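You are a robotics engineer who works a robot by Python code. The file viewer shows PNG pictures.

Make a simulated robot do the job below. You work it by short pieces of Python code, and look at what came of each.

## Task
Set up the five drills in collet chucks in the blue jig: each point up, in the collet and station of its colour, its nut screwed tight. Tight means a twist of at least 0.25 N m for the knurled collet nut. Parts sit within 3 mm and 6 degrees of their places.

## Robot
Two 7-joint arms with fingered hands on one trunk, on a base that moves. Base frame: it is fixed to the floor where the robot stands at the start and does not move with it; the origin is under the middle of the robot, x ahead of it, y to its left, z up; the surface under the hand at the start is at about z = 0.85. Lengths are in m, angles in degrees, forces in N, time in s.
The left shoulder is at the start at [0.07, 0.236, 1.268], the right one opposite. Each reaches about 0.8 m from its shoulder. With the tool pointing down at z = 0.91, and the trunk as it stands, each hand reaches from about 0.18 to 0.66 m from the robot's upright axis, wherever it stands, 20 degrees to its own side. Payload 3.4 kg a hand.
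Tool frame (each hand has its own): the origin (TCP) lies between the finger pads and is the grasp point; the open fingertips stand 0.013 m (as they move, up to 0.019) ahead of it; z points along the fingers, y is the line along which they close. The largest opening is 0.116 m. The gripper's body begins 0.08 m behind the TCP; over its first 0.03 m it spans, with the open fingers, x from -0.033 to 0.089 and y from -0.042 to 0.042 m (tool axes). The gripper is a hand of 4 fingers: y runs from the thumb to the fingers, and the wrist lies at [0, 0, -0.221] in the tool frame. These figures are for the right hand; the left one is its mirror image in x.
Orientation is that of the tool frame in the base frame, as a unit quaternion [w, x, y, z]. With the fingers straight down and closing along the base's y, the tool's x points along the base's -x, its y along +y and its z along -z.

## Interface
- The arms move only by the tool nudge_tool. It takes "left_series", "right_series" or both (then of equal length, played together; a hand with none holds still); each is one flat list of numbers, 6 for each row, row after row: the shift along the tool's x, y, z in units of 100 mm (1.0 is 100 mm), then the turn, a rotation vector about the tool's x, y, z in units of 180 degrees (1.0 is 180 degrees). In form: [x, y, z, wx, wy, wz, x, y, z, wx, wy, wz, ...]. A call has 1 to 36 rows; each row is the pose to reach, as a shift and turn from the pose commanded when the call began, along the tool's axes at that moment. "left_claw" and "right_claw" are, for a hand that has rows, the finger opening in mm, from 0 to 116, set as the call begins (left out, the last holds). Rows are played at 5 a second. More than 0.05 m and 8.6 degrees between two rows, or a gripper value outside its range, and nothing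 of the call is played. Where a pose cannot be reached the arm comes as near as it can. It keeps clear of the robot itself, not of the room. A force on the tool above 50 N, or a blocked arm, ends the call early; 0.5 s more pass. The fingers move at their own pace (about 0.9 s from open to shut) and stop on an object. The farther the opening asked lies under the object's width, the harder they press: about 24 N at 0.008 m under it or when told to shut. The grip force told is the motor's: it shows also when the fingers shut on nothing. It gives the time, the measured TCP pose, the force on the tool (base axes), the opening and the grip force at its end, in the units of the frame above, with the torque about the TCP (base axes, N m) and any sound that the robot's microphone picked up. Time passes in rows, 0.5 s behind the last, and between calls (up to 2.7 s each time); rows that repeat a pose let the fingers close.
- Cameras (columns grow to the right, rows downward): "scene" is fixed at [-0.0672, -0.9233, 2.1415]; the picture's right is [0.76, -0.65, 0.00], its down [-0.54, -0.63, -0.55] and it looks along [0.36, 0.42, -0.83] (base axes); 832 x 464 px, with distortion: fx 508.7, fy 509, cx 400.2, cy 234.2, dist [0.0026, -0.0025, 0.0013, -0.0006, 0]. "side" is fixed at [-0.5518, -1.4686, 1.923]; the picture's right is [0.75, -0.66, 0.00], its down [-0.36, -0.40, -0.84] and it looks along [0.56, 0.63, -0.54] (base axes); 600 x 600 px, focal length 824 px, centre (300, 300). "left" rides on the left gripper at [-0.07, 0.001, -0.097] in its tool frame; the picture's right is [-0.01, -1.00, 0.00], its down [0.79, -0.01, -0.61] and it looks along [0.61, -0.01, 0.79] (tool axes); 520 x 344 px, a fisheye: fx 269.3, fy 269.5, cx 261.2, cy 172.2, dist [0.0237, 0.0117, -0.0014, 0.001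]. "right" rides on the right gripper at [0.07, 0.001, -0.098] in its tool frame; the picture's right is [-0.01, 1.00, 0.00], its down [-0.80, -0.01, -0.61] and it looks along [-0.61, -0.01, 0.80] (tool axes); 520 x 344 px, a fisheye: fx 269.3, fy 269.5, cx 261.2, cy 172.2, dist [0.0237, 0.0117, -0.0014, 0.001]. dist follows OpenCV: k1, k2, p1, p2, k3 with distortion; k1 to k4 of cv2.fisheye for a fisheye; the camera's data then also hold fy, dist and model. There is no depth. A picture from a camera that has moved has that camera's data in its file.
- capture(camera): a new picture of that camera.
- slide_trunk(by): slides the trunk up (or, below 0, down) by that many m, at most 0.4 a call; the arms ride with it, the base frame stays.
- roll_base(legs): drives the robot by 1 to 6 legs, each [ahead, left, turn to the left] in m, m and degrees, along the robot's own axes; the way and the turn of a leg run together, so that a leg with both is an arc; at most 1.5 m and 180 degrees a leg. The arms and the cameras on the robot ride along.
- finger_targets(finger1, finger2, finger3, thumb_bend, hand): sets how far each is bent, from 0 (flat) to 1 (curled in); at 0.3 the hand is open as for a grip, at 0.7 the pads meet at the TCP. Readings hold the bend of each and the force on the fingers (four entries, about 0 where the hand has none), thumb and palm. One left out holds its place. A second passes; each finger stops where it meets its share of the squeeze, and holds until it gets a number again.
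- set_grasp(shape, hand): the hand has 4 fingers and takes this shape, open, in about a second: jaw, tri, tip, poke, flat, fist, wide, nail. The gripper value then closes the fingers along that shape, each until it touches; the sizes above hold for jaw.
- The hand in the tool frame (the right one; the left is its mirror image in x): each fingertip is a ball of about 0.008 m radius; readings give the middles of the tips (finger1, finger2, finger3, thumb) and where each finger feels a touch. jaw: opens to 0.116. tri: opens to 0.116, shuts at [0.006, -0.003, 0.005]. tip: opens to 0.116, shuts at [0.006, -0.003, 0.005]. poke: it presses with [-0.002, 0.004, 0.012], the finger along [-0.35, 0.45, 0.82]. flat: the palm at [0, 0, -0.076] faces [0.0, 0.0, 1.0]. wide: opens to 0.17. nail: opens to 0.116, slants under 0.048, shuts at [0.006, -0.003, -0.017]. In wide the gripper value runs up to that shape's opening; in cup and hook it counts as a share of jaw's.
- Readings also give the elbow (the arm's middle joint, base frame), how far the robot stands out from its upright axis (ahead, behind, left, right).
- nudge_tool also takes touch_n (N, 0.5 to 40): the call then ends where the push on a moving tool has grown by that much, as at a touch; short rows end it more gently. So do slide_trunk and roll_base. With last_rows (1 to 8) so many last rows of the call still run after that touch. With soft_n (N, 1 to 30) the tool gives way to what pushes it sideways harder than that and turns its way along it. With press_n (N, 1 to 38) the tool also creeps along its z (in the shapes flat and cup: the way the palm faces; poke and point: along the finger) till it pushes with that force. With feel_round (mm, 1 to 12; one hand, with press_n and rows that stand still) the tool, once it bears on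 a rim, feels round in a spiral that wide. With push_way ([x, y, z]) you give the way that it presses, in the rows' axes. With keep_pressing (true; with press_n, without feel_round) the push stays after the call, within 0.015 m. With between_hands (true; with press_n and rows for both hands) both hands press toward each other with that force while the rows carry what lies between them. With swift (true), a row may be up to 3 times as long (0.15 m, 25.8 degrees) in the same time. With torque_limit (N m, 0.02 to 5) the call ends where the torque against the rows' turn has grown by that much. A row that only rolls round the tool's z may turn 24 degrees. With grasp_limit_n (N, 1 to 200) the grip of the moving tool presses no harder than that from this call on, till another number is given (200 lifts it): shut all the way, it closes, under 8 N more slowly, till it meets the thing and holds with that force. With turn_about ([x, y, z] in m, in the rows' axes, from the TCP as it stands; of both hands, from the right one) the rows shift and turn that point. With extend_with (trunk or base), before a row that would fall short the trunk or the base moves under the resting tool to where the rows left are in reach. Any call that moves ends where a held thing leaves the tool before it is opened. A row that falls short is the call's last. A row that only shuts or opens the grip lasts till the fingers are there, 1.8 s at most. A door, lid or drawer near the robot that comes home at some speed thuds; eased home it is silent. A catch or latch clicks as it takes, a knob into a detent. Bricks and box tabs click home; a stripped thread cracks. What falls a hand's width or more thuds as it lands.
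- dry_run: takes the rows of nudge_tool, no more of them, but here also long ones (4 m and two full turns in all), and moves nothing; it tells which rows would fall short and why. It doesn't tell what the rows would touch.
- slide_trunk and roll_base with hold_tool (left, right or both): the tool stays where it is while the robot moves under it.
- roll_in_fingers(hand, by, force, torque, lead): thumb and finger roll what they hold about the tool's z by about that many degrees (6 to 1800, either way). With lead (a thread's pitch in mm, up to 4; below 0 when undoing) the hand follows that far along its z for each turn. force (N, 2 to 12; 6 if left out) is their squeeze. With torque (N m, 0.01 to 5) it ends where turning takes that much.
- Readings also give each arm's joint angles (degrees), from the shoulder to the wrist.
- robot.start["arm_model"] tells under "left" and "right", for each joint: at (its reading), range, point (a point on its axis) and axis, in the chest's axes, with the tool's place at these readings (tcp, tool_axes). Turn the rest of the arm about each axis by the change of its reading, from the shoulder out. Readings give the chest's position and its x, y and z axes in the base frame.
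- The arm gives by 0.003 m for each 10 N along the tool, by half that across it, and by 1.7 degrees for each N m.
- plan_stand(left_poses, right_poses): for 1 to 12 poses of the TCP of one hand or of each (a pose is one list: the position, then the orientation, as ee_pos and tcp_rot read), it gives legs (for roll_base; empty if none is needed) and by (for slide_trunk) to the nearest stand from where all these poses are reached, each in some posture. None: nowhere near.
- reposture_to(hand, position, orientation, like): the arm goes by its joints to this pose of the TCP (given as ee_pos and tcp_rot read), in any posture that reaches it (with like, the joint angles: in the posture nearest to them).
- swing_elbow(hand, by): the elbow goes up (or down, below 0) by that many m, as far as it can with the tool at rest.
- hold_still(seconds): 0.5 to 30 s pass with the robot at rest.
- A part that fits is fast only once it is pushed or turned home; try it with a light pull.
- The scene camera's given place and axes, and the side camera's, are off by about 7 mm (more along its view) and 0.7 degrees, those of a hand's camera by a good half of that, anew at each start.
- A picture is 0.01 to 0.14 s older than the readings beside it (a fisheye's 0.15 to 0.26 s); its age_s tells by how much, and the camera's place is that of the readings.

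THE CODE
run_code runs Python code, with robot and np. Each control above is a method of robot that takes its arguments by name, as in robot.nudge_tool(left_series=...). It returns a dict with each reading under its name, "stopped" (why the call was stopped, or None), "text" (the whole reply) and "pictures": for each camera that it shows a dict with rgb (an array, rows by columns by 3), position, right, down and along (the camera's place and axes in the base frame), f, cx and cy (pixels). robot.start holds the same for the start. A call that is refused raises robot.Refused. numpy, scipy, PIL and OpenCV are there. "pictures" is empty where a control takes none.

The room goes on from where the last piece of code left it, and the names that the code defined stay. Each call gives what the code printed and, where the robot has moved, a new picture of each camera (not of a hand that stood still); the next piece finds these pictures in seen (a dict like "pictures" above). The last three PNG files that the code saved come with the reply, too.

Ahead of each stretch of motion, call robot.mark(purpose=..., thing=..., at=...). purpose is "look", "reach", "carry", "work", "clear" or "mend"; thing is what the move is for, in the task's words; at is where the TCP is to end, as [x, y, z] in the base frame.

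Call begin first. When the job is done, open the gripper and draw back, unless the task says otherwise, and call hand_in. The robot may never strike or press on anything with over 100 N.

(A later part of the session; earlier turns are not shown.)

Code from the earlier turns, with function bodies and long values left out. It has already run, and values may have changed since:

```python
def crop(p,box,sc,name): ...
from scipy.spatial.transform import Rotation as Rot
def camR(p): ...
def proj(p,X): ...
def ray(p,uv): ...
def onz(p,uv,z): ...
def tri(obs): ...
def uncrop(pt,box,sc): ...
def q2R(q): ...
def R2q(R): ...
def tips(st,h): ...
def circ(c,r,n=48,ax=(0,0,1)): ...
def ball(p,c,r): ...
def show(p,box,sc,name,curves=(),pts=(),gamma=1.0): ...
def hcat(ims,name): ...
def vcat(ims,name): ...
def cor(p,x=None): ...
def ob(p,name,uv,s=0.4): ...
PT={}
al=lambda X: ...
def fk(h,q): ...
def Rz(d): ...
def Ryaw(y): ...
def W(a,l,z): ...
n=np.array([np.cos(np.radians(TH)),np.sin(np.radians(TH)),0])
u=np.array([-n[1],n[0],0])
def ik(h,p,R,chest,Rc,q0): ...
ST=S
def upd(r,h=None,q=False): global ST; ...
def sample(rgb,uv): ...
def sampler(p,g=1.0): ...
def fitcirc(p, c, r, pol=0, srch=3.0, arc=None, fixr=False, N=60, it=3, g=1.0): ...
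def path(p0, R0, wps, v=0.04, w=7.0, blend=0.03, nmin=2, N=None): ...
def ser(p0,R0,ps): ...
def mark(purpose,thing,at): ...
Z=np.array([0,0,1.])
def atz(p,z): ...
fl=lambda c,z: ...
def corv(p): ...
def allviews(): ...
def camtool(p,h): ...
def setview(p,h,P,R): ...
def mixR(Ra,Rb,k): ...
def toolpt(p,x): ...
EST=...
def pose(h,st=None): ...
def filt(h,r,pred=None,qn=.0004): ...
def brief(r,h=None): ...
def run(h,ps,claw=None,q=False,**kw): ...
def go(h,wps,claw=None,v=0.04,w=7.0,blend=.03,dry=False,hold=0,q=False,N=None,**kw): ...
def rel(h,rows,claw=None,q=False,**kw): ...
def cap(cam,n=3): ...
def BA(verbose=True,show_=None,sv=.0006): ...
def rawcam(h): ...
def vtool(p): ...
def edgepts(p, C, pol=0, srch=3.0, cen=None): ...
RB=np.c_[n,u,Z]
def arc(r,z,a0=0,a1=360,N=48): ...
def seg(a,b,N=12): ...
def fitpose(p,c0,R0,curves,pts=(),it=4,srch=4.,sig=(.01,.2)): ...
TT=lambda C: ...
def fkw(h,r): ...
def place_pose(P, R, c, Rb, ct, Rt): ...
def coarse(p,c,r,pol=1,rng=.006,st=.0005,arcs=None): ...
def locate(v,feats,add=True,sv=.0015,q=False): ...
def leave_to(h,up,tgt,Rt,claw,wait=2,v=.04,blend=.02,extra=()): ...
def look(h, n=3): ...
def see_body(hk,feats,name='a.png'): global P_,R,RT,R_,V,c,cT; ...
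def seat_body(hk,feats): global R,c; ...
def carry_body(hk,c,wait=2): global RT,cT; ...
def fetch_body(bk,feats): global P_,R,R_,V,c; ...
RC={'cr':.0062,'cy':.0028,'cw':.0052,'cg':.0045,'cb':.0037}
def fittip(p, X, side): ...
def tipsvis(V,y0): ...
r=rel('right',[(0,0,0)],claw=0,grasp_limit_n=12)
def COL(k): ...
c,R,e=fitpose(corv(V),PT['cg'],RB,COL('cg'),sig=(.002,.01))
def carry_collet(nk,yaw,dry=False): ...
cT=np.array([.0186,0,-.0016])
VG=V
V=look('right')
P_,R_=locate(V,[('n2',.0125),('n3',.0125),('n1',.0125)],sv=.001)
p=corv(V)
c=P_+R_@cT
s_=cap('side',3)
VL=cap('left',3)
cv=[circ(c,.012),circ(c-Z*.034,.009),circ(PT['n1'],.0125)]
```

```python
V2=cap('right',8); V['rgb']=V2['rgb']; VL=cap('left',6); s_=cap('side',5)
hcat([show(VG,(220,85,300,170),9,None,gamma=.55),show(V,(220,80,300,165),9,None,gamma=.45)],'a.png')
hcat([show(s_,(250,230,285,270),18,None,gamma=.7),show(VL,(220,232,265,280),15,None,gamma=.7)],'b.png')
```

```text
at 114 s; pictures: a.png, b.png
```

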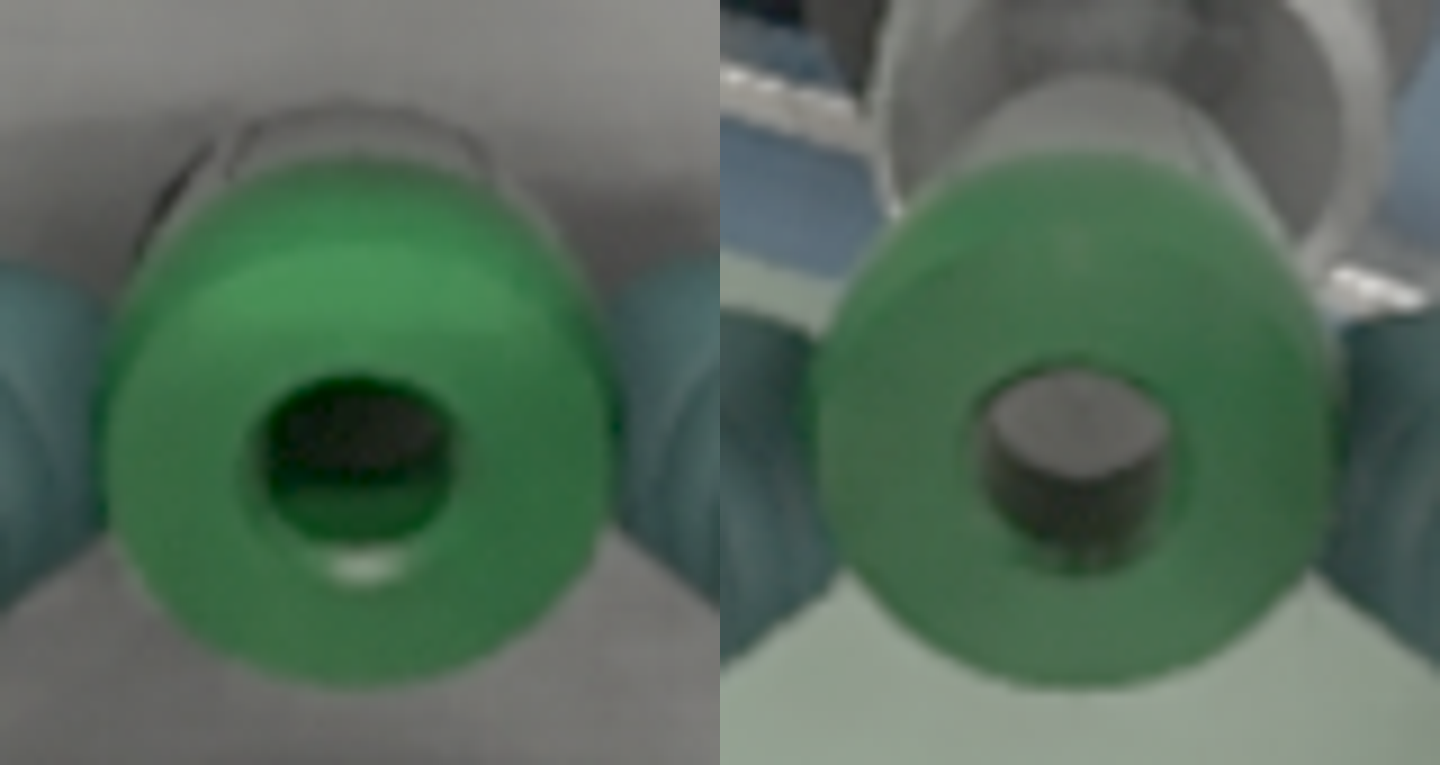

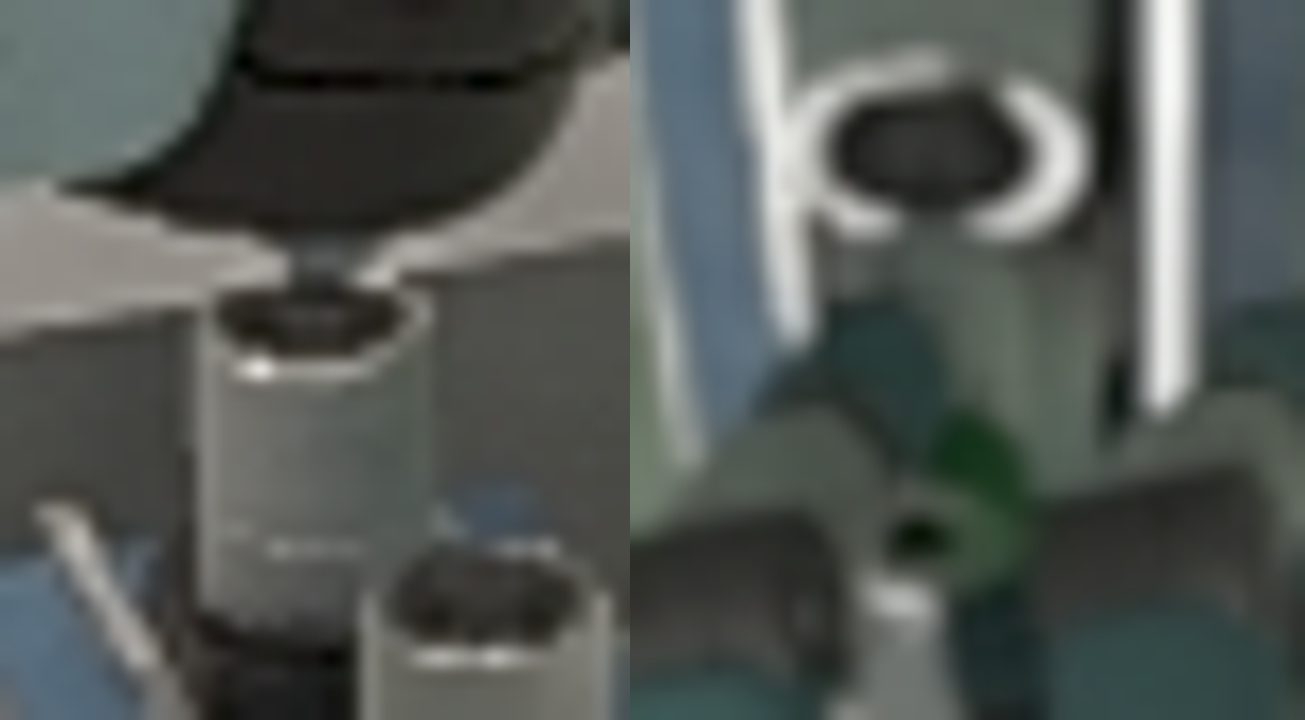

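```python
def see_collet(V,P_,R_,cT):
    p=corv(V); c=P_+R_@cT; yaw=np.degrees(np.arctan2(*(RB.T@-R_[:,0])[[1,0]]))
    c=coarse(p,c,.012,pol=0,rng=.004,arcs=(yaw-60,yaw+60))
    c,r_,e,m=fitcirc(p,c,.012,pol=0,srch=2,arc=(yaw-62,yaw+62),fixr=True,N=120); return c,e
print('at grasp',vtool(VG)[1].T@(see_collet(VG,*vtool(VG),cT)[0]-vtool(VG)[0]))
c,e=see_collet(V,P_,R_,cT); cT=R_.T@(c-P_); print(cT,e)
p=corv(V); nn,r_,e,m=fitcirc(p,PT['n1'],.0125,pol=1,srch=3,arc=(110,290),fixr=True); print(al(nn-PT['n1']),e,m, al(c-nn))
EST['right']=[P_,R_,.0006**2]
Rt=Ryaw(20); tg=nn+Z*.006-Rt@cT
go('right',[(atz(tg,P_[2]-.008),Rt),(tg,Rt)],v=.005,blend=.004,touch_n=3)
print(ST['right_fingertips'],ST['right_finger forces'],ST.get('right_touch'))
V=look('right'); P_,R_=locate(V,[('n2',.0125),('n3',.0125)],sv=.001); c,e=see_collet(V,P_,R_,cT); print(al(c-PT['n1']))
show(corv(V),(100,20,420,260),4,'a.png',[circ(c,.012),circ(PT['n1'],.0155)],gamma=.5)
```

```text
at grasp [ 0.0191 -0.0001 -0.0016]
[ 0.0215  0.0001 -0.0016] 0.21702246460973262
[[0.0002 0.0004 0.    ]] 0.10417679304916237 29 [[ 0.0002 -0.0033  0.0443]]
t=116.6 stop=stopped in row 11 (right hand): the force on the tool changed by as much as was asked; the commanded pose now lies on the row's line, as far along as the tool got
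 right est=[0.5724 0.1059 0.9881] read=[0.5724 0.1059 0.9881] yaw=19.8 tilt=-0.0,-0.1 F(alz)=[ 0.2 -0.8  0.2] T=[-0.04 -0.02  0.04] w=0.0137 g=12.1 q=[74, -19, -81, 57, -110, 93, 144]
 extra: {'stopped in row 11 (right hand)': "the force on the tool changed by as much as was asked; the commanded pose now lies on the row's line, as far along as the tool got"}
[[0.0199, 0.0157, 0.0038], [-0.0187, 0.0036, 0.004], [-0.0191, -0.0069, 0.0039], [0.0189, -0.0167, 0.0039]] [10.0, 0.1, 0.1, 0.0, 11.9, 0.0] [[0.0201, 0.0111, 0.0045], None, None, [0.0203, -0.0116, 0.0048]]
  n2 [-0.5 -0.5  0. ] 0.0127 0.1 60 True
  n3 [   9.5 -142.6    0. ] 0.1612 0.0 3 False
[[-0.0014  0.0012  0.013 ]]
at 117 s; pictures: scene, right, side, a.png
```

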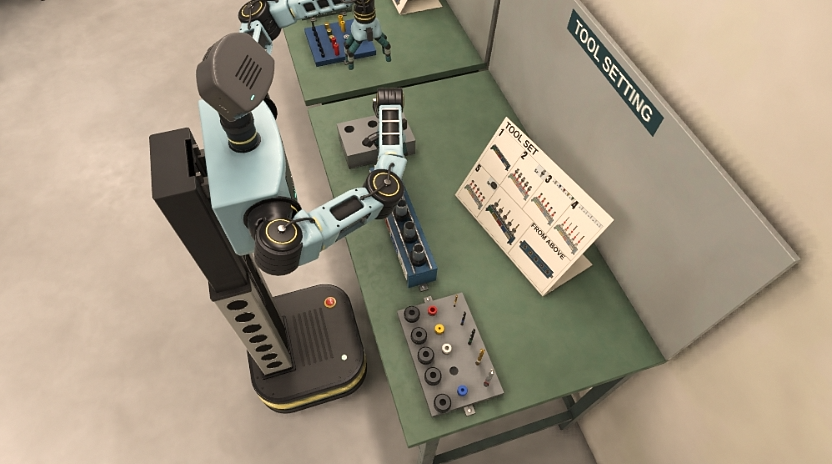

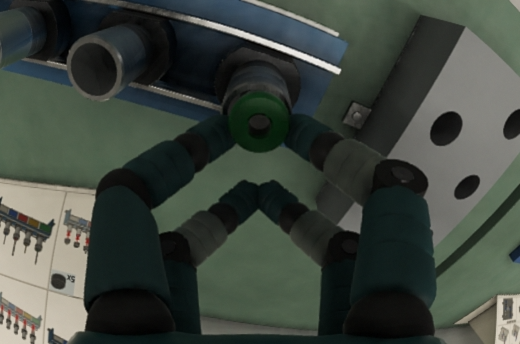

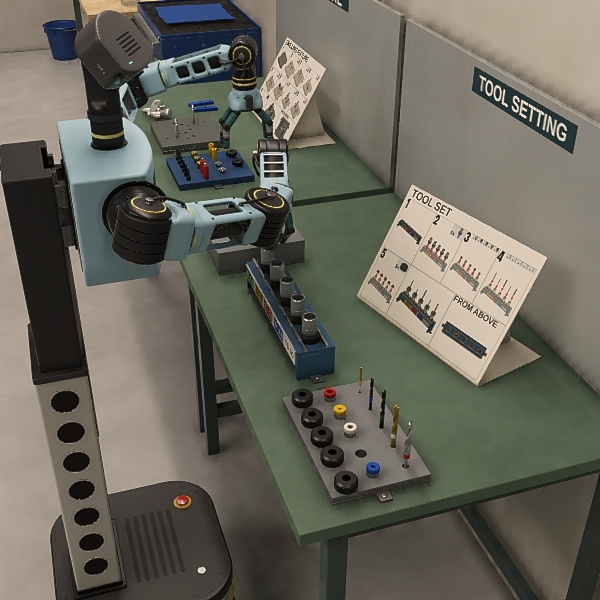

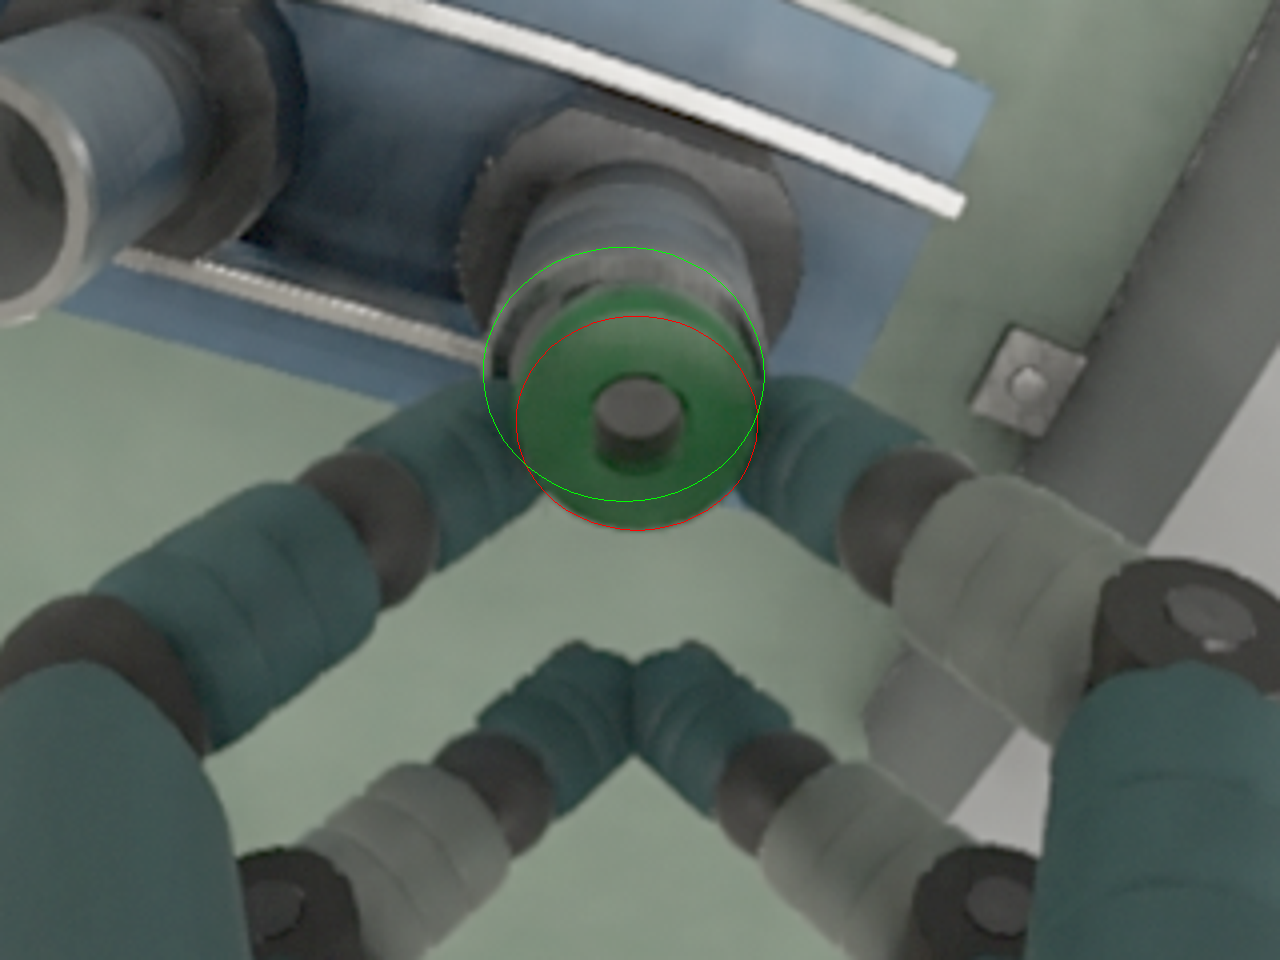

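```python
EST['right']=[P_,R_,.0006**2]
def tray_feats(skip=()):
    return [(k,RC[k]) for k in RC if k not in skip and k not in GONE]+[('nut%d'%i,.0081) for i in range(1,6) if 'nut%d'%i not in GONE]
GONE={'cg'}
def to_collet(ck):
    global V,P_,R_
    mark('reach','next collet',PT[ck]+.019*n)
    l=al(PT[ck])[0,1]
    leave_to('right',1.025,W(.560,l,.912),Ryaw(0),42,wait=2,blend=.03,extra=[(W(.552,-.30,1.025),Ryaw(0)),(W(.556,l,.975),Ryaw(0))])
    V=look('right'); P_,R_=locate(V,tray_feats(),sv=.001,q=True); EST['right']=[P_,R_,.0006**2]; print(al(P_-PT[ck]),al(P_-V['P']))
to_collet('cy')
VL=cap('left',3); s_=cap('side',3)
cv=[circ(PT['n1']+Z*.009,.012),circ(PT['n1'],.0155)]
hcat([show(cor(s_),(245,225,305,285),12,None,cv,gamma=.7),show(cor(VL),(215,215,275,275),12,None,cv,gamma=.7)],'c.png')
```

```text
t=123.0 stop=None
 right est=[ 0.5597 -0.4137  0.9107] read=[ 0.5593 -0.4139  0.9092] yaw=-0.0 tilt=-0.1,0.1 F(alz)=[-0.7 -0.7 -0.1] T=[0.01 0.02 0.01] w=0.0435 g=0.1 q=[50, 75, -70, 108, -105, 76, 123]
[[ 0.0134 -0.0014  0.0225]] [[-0.0003 -0.0009 -0.0011]]
at 123 s; pictures: scene, right, side, c.png
```

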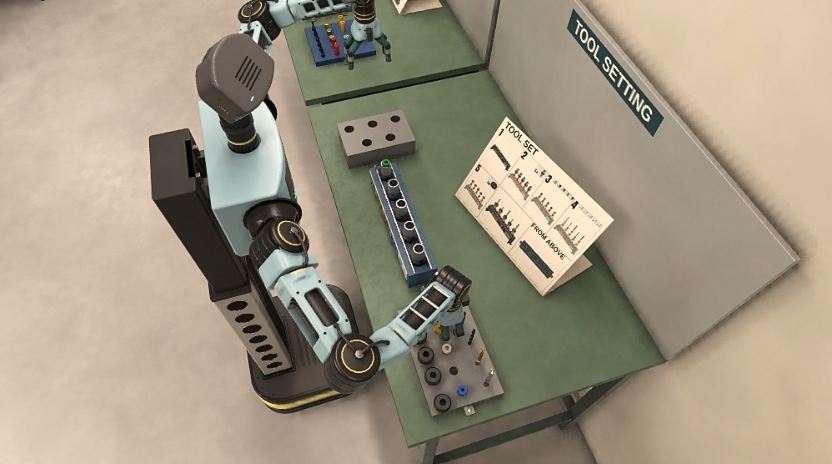

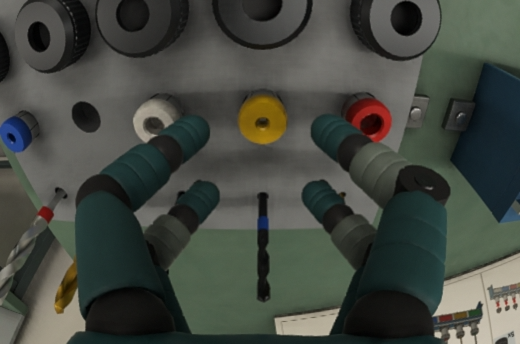

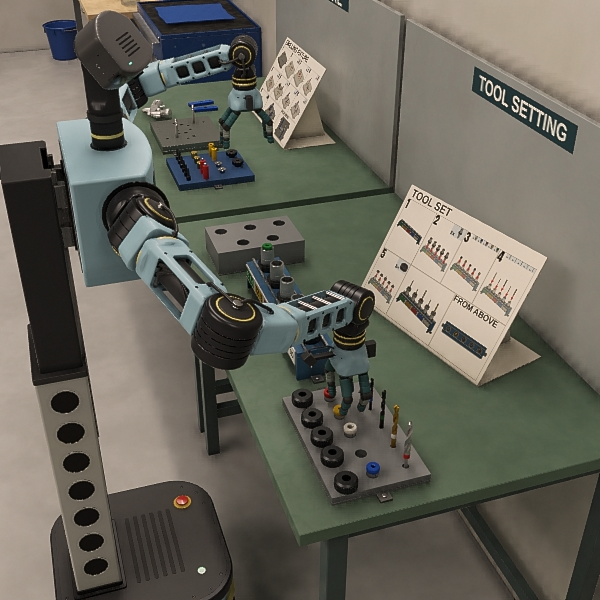

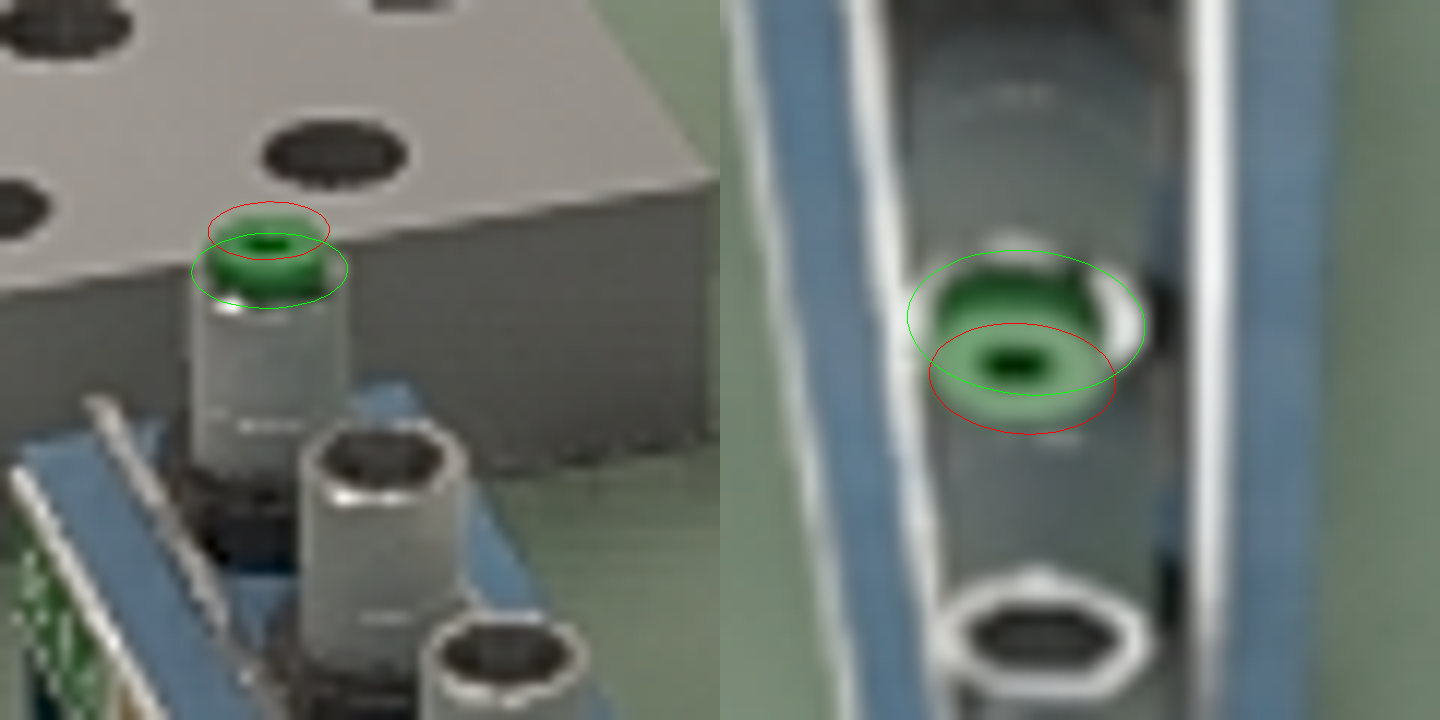

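```python
def grip_collet(ck,xo,F):
    global V,P_,R_,cT,VG
    go('right',[(PT[ck]+xo*n+Z*.0145,Ryaw(0)),(PT[ck]+xo*n+Z*.001,Ryaw(0))],N=5,blend=.005)
    V=look('right'); P_,R_=locate(V,tray_feats(),sv=.001,q=True); print('before closing',R_.T@(PT[ck]-P_)); EST['right']=[P_,R_,.0006**2]
    r=rel('right',[(0,0,0)],claw=0,grasp_limit_n=F)
    print(r['right_fingertips'],r['right_finger forces'],r.get('right_touch'))
    GONE.add(ck)
    V=look('right'); P_,R_=locate(V,tray_feats(),sv=.001,q=True); EST['right']=[P_,R_,.0006**2]; VG=V
    c,e=see_collet(V,P_,R_,R_.T@(PT[ck]-P_)); cT=R_.T@(c-P_); print('held',cT,e,al(c-PT[ck]))
    show(corv(V),(180,70,340,210),5,'a.png',[circ(c,.012)],gamma=.6)
grip_collet('cy',.0183,4)
```

```text
t=124.3 stop=None
 right est=[ 0.5643 -0.4138  0.8885] read=[ 0.5649 -0.4145  0.8891] yaw=-0.0 tilt=-0.1,0.1 F(alz)=[ 0.2  0.4 -0.4] T=[0.01 0.   0.  ] w=0.0435 g=0.1 q=[49, 72, -70, 105, -107, 73, 123]
before closing [0.0193 0.0004 0.0032]
t=126.1 stop=None
 right est=[ 0.5649 -0.414   0.8899] read=[ 0.5648 -0.4144  0.8891] yaw=0.0 tilt=-0.1,0.2 F(alz)m=[ 0.1 -0.2  0. ] T=[-0.    0.03  0.  ] w=0.0186 g=2.0 q=[49, 72, -70, 105, -107, 73, 123]
[[0.0196, 0.0204, 0.0051], [-0.0191, 0.0074, 0.0044], [-0.0195, -0.0093, 0.0039], [0.0198, -0.0212, 0.0044]] [0.0, 0.0, 0.0, 0.1, 0.0, 0.0] None
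held [ 0.019  -0.0005  0.0015] 0.09864801920423905 [[ 0.0001 -0.0004  0.    ]]
at 126 s; pictures: scene, right, side, a.png
```

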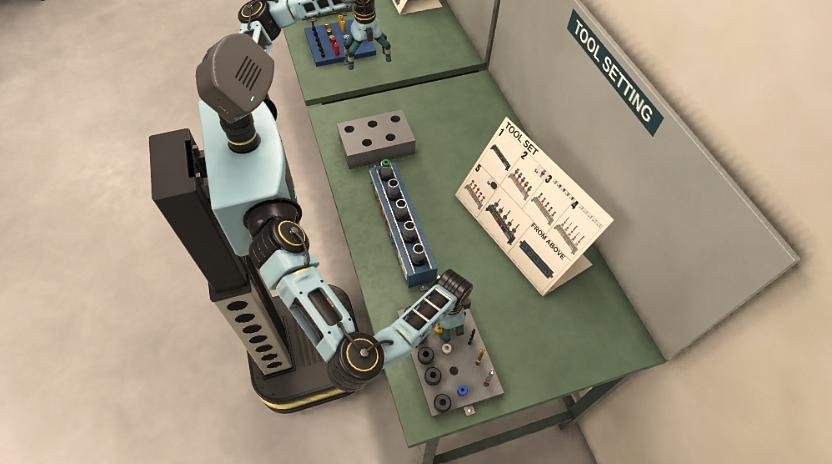

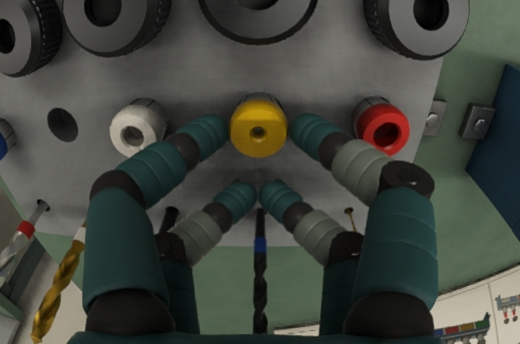

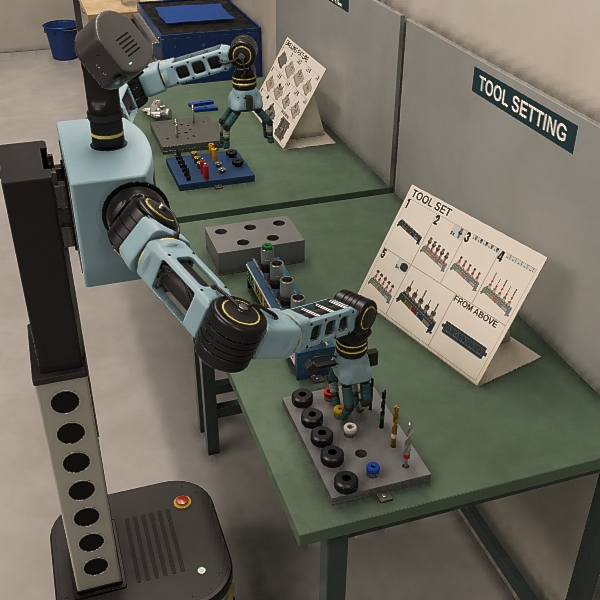

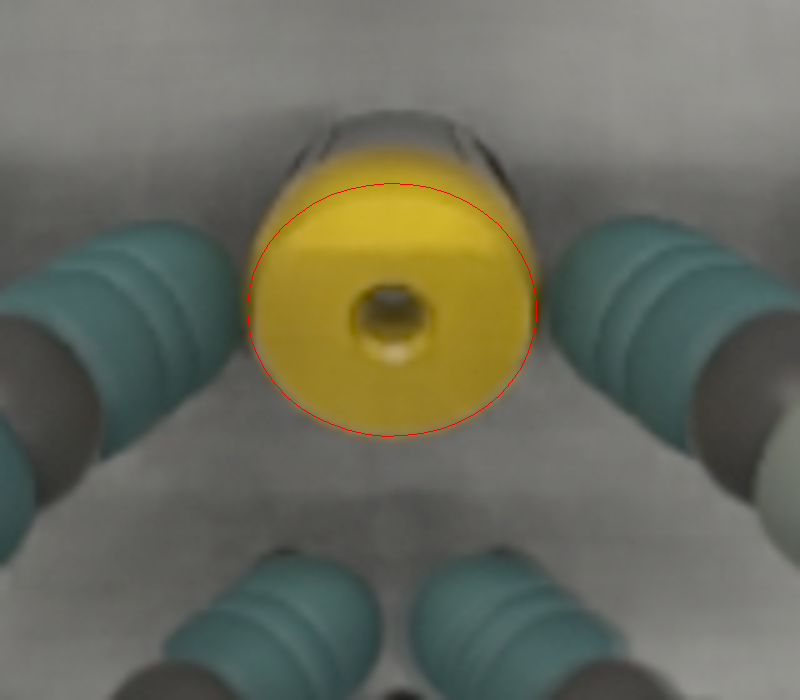

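```python
d=-.0006*n-.0006*Z
r=rel('right',[d,d,d],claw=0,grasp_limit_n=7)
print(r['right_fingertips'],r['right_finger forces'],r.get('right_touch'))
V=look('right'); P_,R_=locate(V,tray_feats(),sv=.001,q=True); EST['right']=[P_,R_,.0006**2]; VG=V
c,e=see_collet(V,P_,R_,R_.T@(PT['cy']-P_)); cT=R_.T@(c-P_); print('held',cT,e,al(c-PT['cy']))
show(corv(V),(180,70,340,210),5,'a.png',[circ(c,.012)],gamma=.6)
```

```text
t=127.8 stop=None
 right est=[ 0.5637 -0.4128  0.8878] read=[ 0.5629 -0.4119  0.8872] yaw=0.0 tilt=-0.1,0.2 F(alz)m=[ 0.9 -0.5  0.8] T=[0.01 0.   0.  ] w=0.0152 g=7.0 q=[48, 73, -70, 105, -107, 73, 123]
[[0.0189, 0.0167, 0.0036], [-0.0187, 0.0049, 0.0039], [-0.019, -0.0065, 0.004], [0.0182, -0.0188, 0.0042]] [6.2, 0.0, 0.1, 0.0, 6.3, 0.0] [[0.0195, 0.012, 0.0036], None, None, [0.0192, -0.0132, 0.0042]]
held [ 0.0189 -0.0005  0.0007] 0.1813991408111313 [[-0.0006  0.0002  0.    ]]
at 128 s; pictures: scene, side, a.png
```

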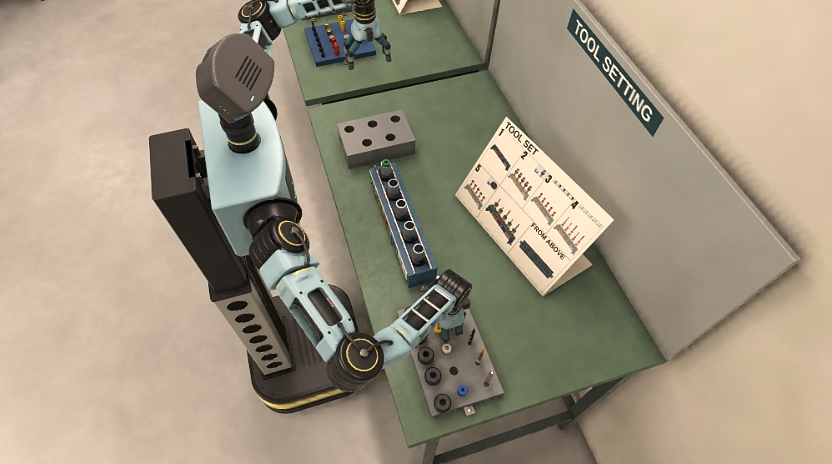

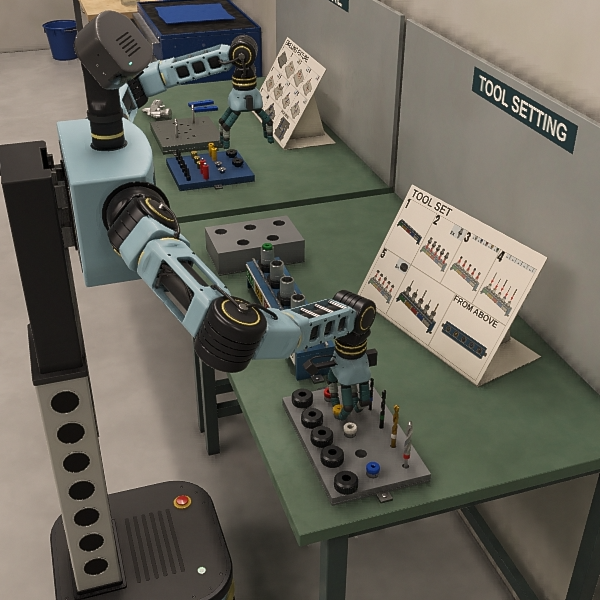

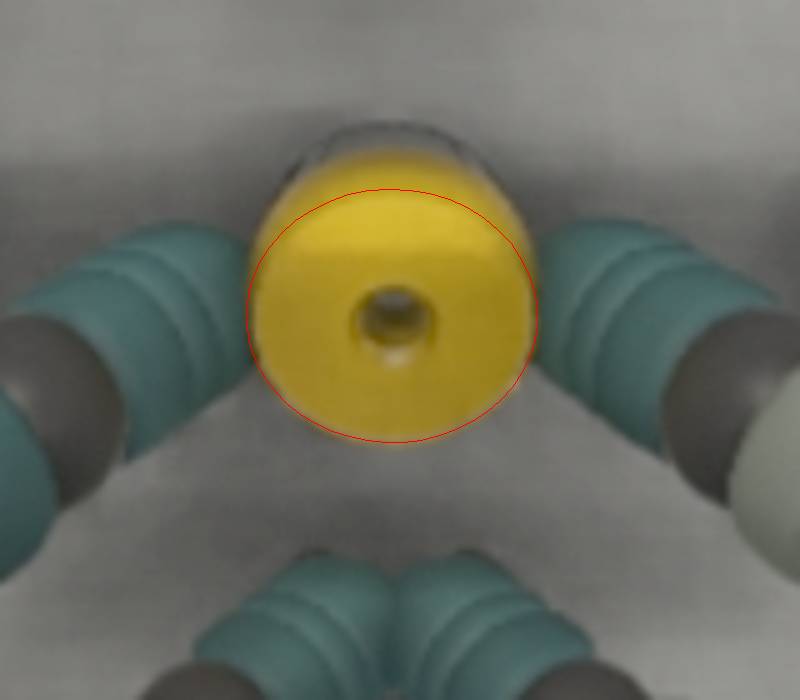

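```python
def hover_collet(nk,feats):
    global V,P_,R_,cT,nn
    V=look('right'); P_,R_=locate(V,feats,sv=.001); EST['right']=[P_,R_,.0006**2]
    c,e=see_collet(V,P_,R_,cT); cT=R_.T@(c-P_); print('held',cT,e)
    p=corv(V); nn,r_,e,m=fitcirc(p,coarse(p,PT[nk],.0125,rng=.003,arcs=(120,280)),.0125,pol=1,srch=2,arc=(120,280),fixr=True); print('nose',al(nn-PT[nk]),e,m,'collet-nose',al(c-nn))
    show(p,(100,20,420,200),4,'b.png',[circ(c,.012),circ(c-Z*.034,.009),circ(nn,.0125)],gamma=.5)
carry_collet('n2',20)
hover_collet('n2',[('n3',.0125),('n4',.0125)])
```

```text
(estimate reset, off by [ 2.7  1.1 -3.4] )
t=132.7 stop=None
 right est=[0.5707 0.0276 1.0205] read=[0.5707 0.0276 1.0205] yaw=19.8 tilt=0.1,-0.4 F(alz)=[-0.1 -0.1 -1.1] T=[0.04 0.01 0.01] w=0.0156 g=6.9 q=[74, -1, -77, 81, -108, 100, 149]
[[0.0189, 0.0167, 0.0036], [-0.0187, 0.0049, 0.0039], [-0.019, -0.0065, 0.004], [0.0182, -0.0188, 0.0042]] [6.1, 0.0, 0.0, 0.0, 6.1, 0.0]
  n3 [ 0.2 -1.   0. ] 0.0127 0.1 60 True
  n4 [-0.  -0.9  0. ] 0.0126 0.1 60 True
held [ 0.0205 -0.0008  0.0007] 0.20198056453162627
nose [[-0.0001  0.0005  0.    ]] 0.1843146709589711 27 collet-nose [[0.0002 0.0029 0.0427]]
at 133 s; pictures: scene, right, side, b.png
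```

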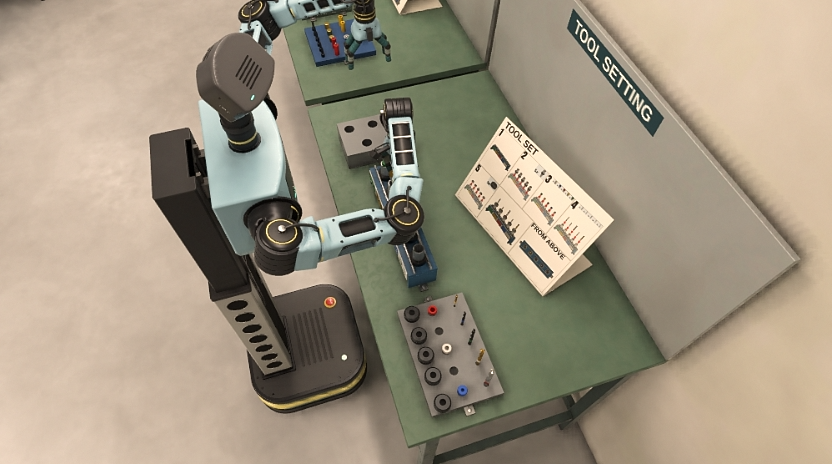

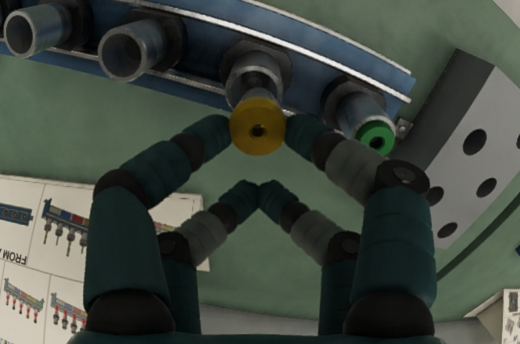

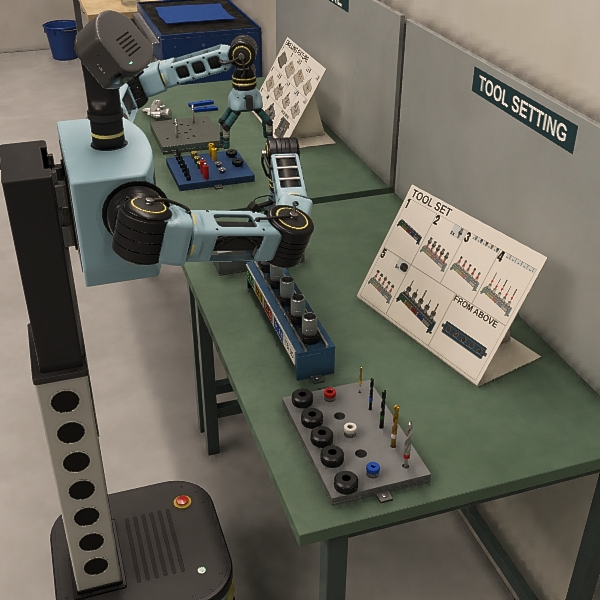

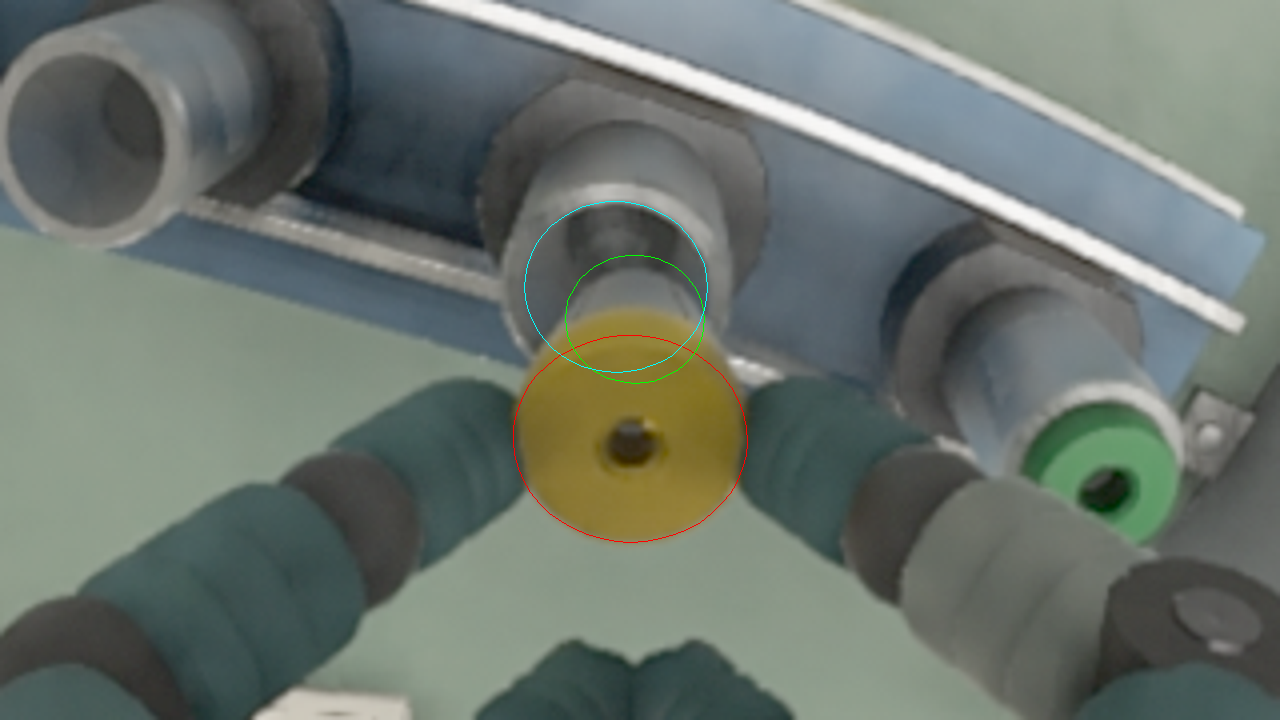

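```python
def seat_collet(nk,feats,yaw=20):
    global V,P_,R_
    Rt=Ryaw(yaw); tg=nn+Z*.007-Rt@cT
    go('right',[(atz(tg,P_[2]-.006),Rt),(tg,Rt)],v=.005,blend=.003,touch_n=3)
    print(ST['right_fingertips'],ST['right_finger forces'],ST.get('right_touch'))
    V=look('right'); P_,R_=locate(V,feats,sv=.001); EST['right']=[P_,R_,.0006**2]; c,e=see_collet(V,P_,R_,cT); print('held',R_.T@(c-P_),al(c-PT[nk]))
    show(corv(V),(100,20,420,200),4,'a.png',[circ(c,.012),circ(PT[nk],.0155)],gamma=.5)
seat_collet('n2',[('n3',.0125)])
```

```text
t=135.7 stop=stopped in row 11 (right hand): the force on the tool changed by as much as was asked; the commanded pose now lies on the row's line, as far along as the tool got
 right est=[0.5699 0.024  0.9884] read=[0.5699 0.024  0.9884] yaw=19.8 tilt=-0.1,-0.1 F(alz)=[ 2.2  1.6 -1.7] T=[ 0.    0.   -0.04] w=0.0154 g=7.2 q=[71, 1, -80, 82, -111, 97, 148]
 extra: {'stopped in row 11 (right hand)': "the force on the tool changed by as much as was asked; the commanded pose now lies on the row's line, as far along as the tool got"}
[[0.0192, 0.0184, 0.004], [-0.0187, 0.0049, 0.0039], [-0.019, -0.0065, 0.004], [0.0177, -0.018, 0.0044]] [6.7, 0.1, 0.0, 0.0, 5.5, 0.1] [[0.0196, 0.0123, 0.0041], None, None, [0.0189, -0.0125, 0.0041]]
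  n3 [ 0.8 -1.   0. ] 0.0128 0.09 60 True
held [0.0197 0.0001 0.0007] [[-0.001  -0.0012  0.0097]]
at 136 s; pictures: scene, right, side, a.png
```

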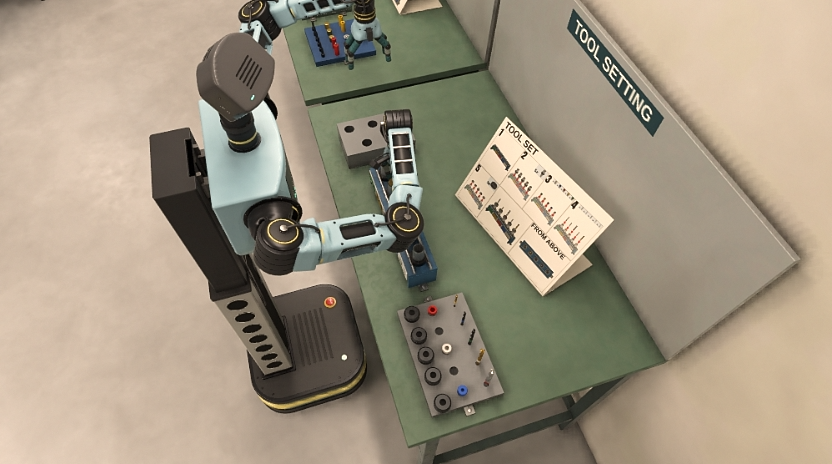

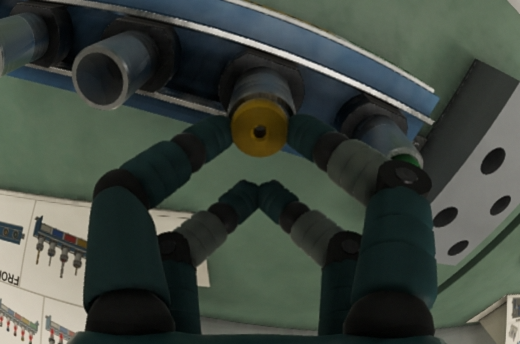

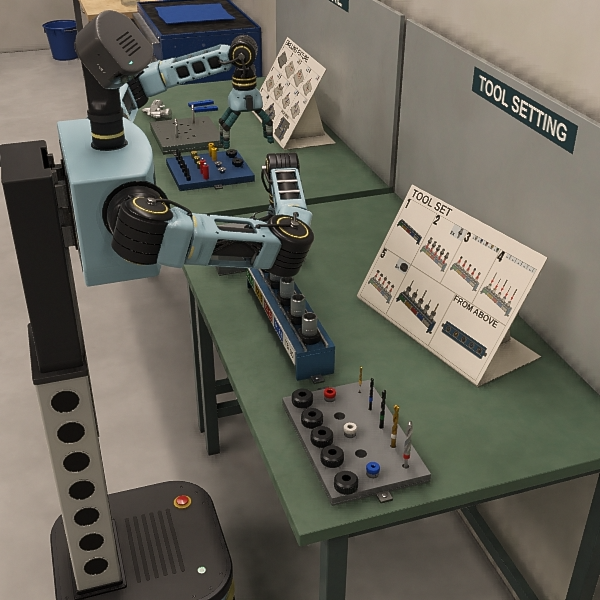

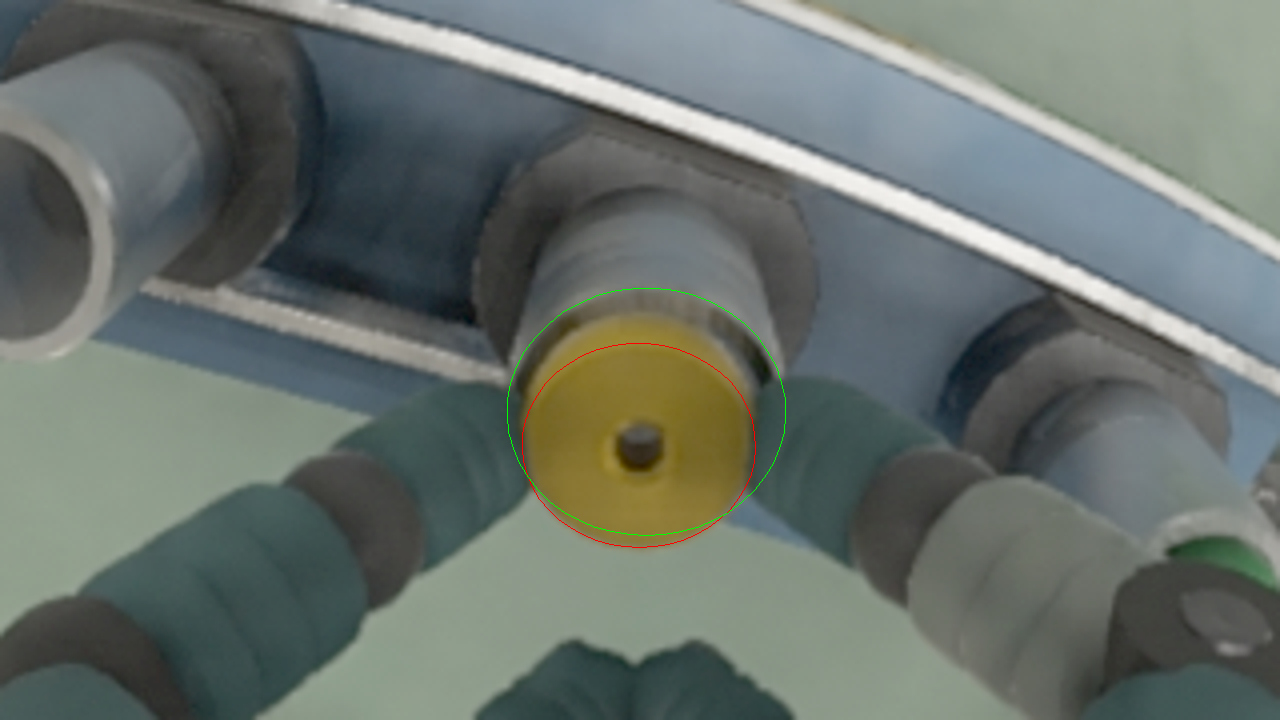

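```python
def to_collet(ck):
    global V,P_,R_
    mark('reach','next collet',PT[ck]+.019*n)
    l=al(PT[ck])[0,1]; l0=al(pose('right')[0])[0,1]
    leave_to('right',1.025,W(.561,l,.912),Ryaw(0),40,wait=2,blend=.03,extra=[(W(.552,min(-.30,l0-.06),1.025),Ryaw(0)),(W(.556,l,.975),Ryaw(0))])
    V=look('right'); P_,R_=locate(V,tray_feats(),sv=.001,q=True); EST['right']=[P_,R_,.0006**2]; print(al(P_-PT[ck]),al(P_-V['P']))
to_collet('cr')
grip_collet('cr',.0175,8)
```

```text
t=141.3 stop=None
 right est=[ 0.5608 -0.3572  0.9118] read=[ 0.5606 -0.3572  0.9115] yaw=-0.0 tilt=-0.1,0.0 F(alz)=[-0.1 -0.1  0.1] T=[0.01 0.03 0.02] w=0.0406 g=0.0 q=[50, 68, -69, 112, -109, 80, 132]
[[ 0.0137 -0.0011  0.0246]] [[-0.0008 -0.      0.0001]]
t=142.9 stop=None
 right est=[ 0.564  -0.3569  0.8883] read=[ 0.5656 -0.3562  0.8886] yaw=-0.0 tilt=-0.1,0.1 F(alz)=[ 0.5 -0.1  0.4] T=[-0.01  0.01  0.01] w=0.0406 g=0.0 q=[49, 66, -70, 108, -111, 77, 132]
before closing [ 0.019  -0.0019  0.0015]
t=144.5 stop=None
 right est=[ 0.5649 -0.3557  0.8887] read=[ 0.5654 -0.3561  0.8887] yaw=-0.1 tilt=-0.2,0.2 F(alz)m=[-0.   0.2 -0.2] T=[-0.01 -0.   -0.01] w=0.0168 g=2.7 q=[49, 66, -70, 108, -111, 77, 132]
[[0.0189, 0.0183, 0.0051], [-0.0191, 0.0084, 0.0056], [-0.0192, -0.0083, 0.0043], [0.0185, -0.0213, 0.0034]] [0.4, 0.0, 0.1, 0.1, 0.2, 0.0] [[0.0191, 0.0105, 0.0056], None, None, None]
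held [ 0.0185 -0.0013  0.0017] 0.1515245123703577 [[0.0002 0.0006 0.    ]]
at 144 s; pictures: scene, right, side, a.png
```

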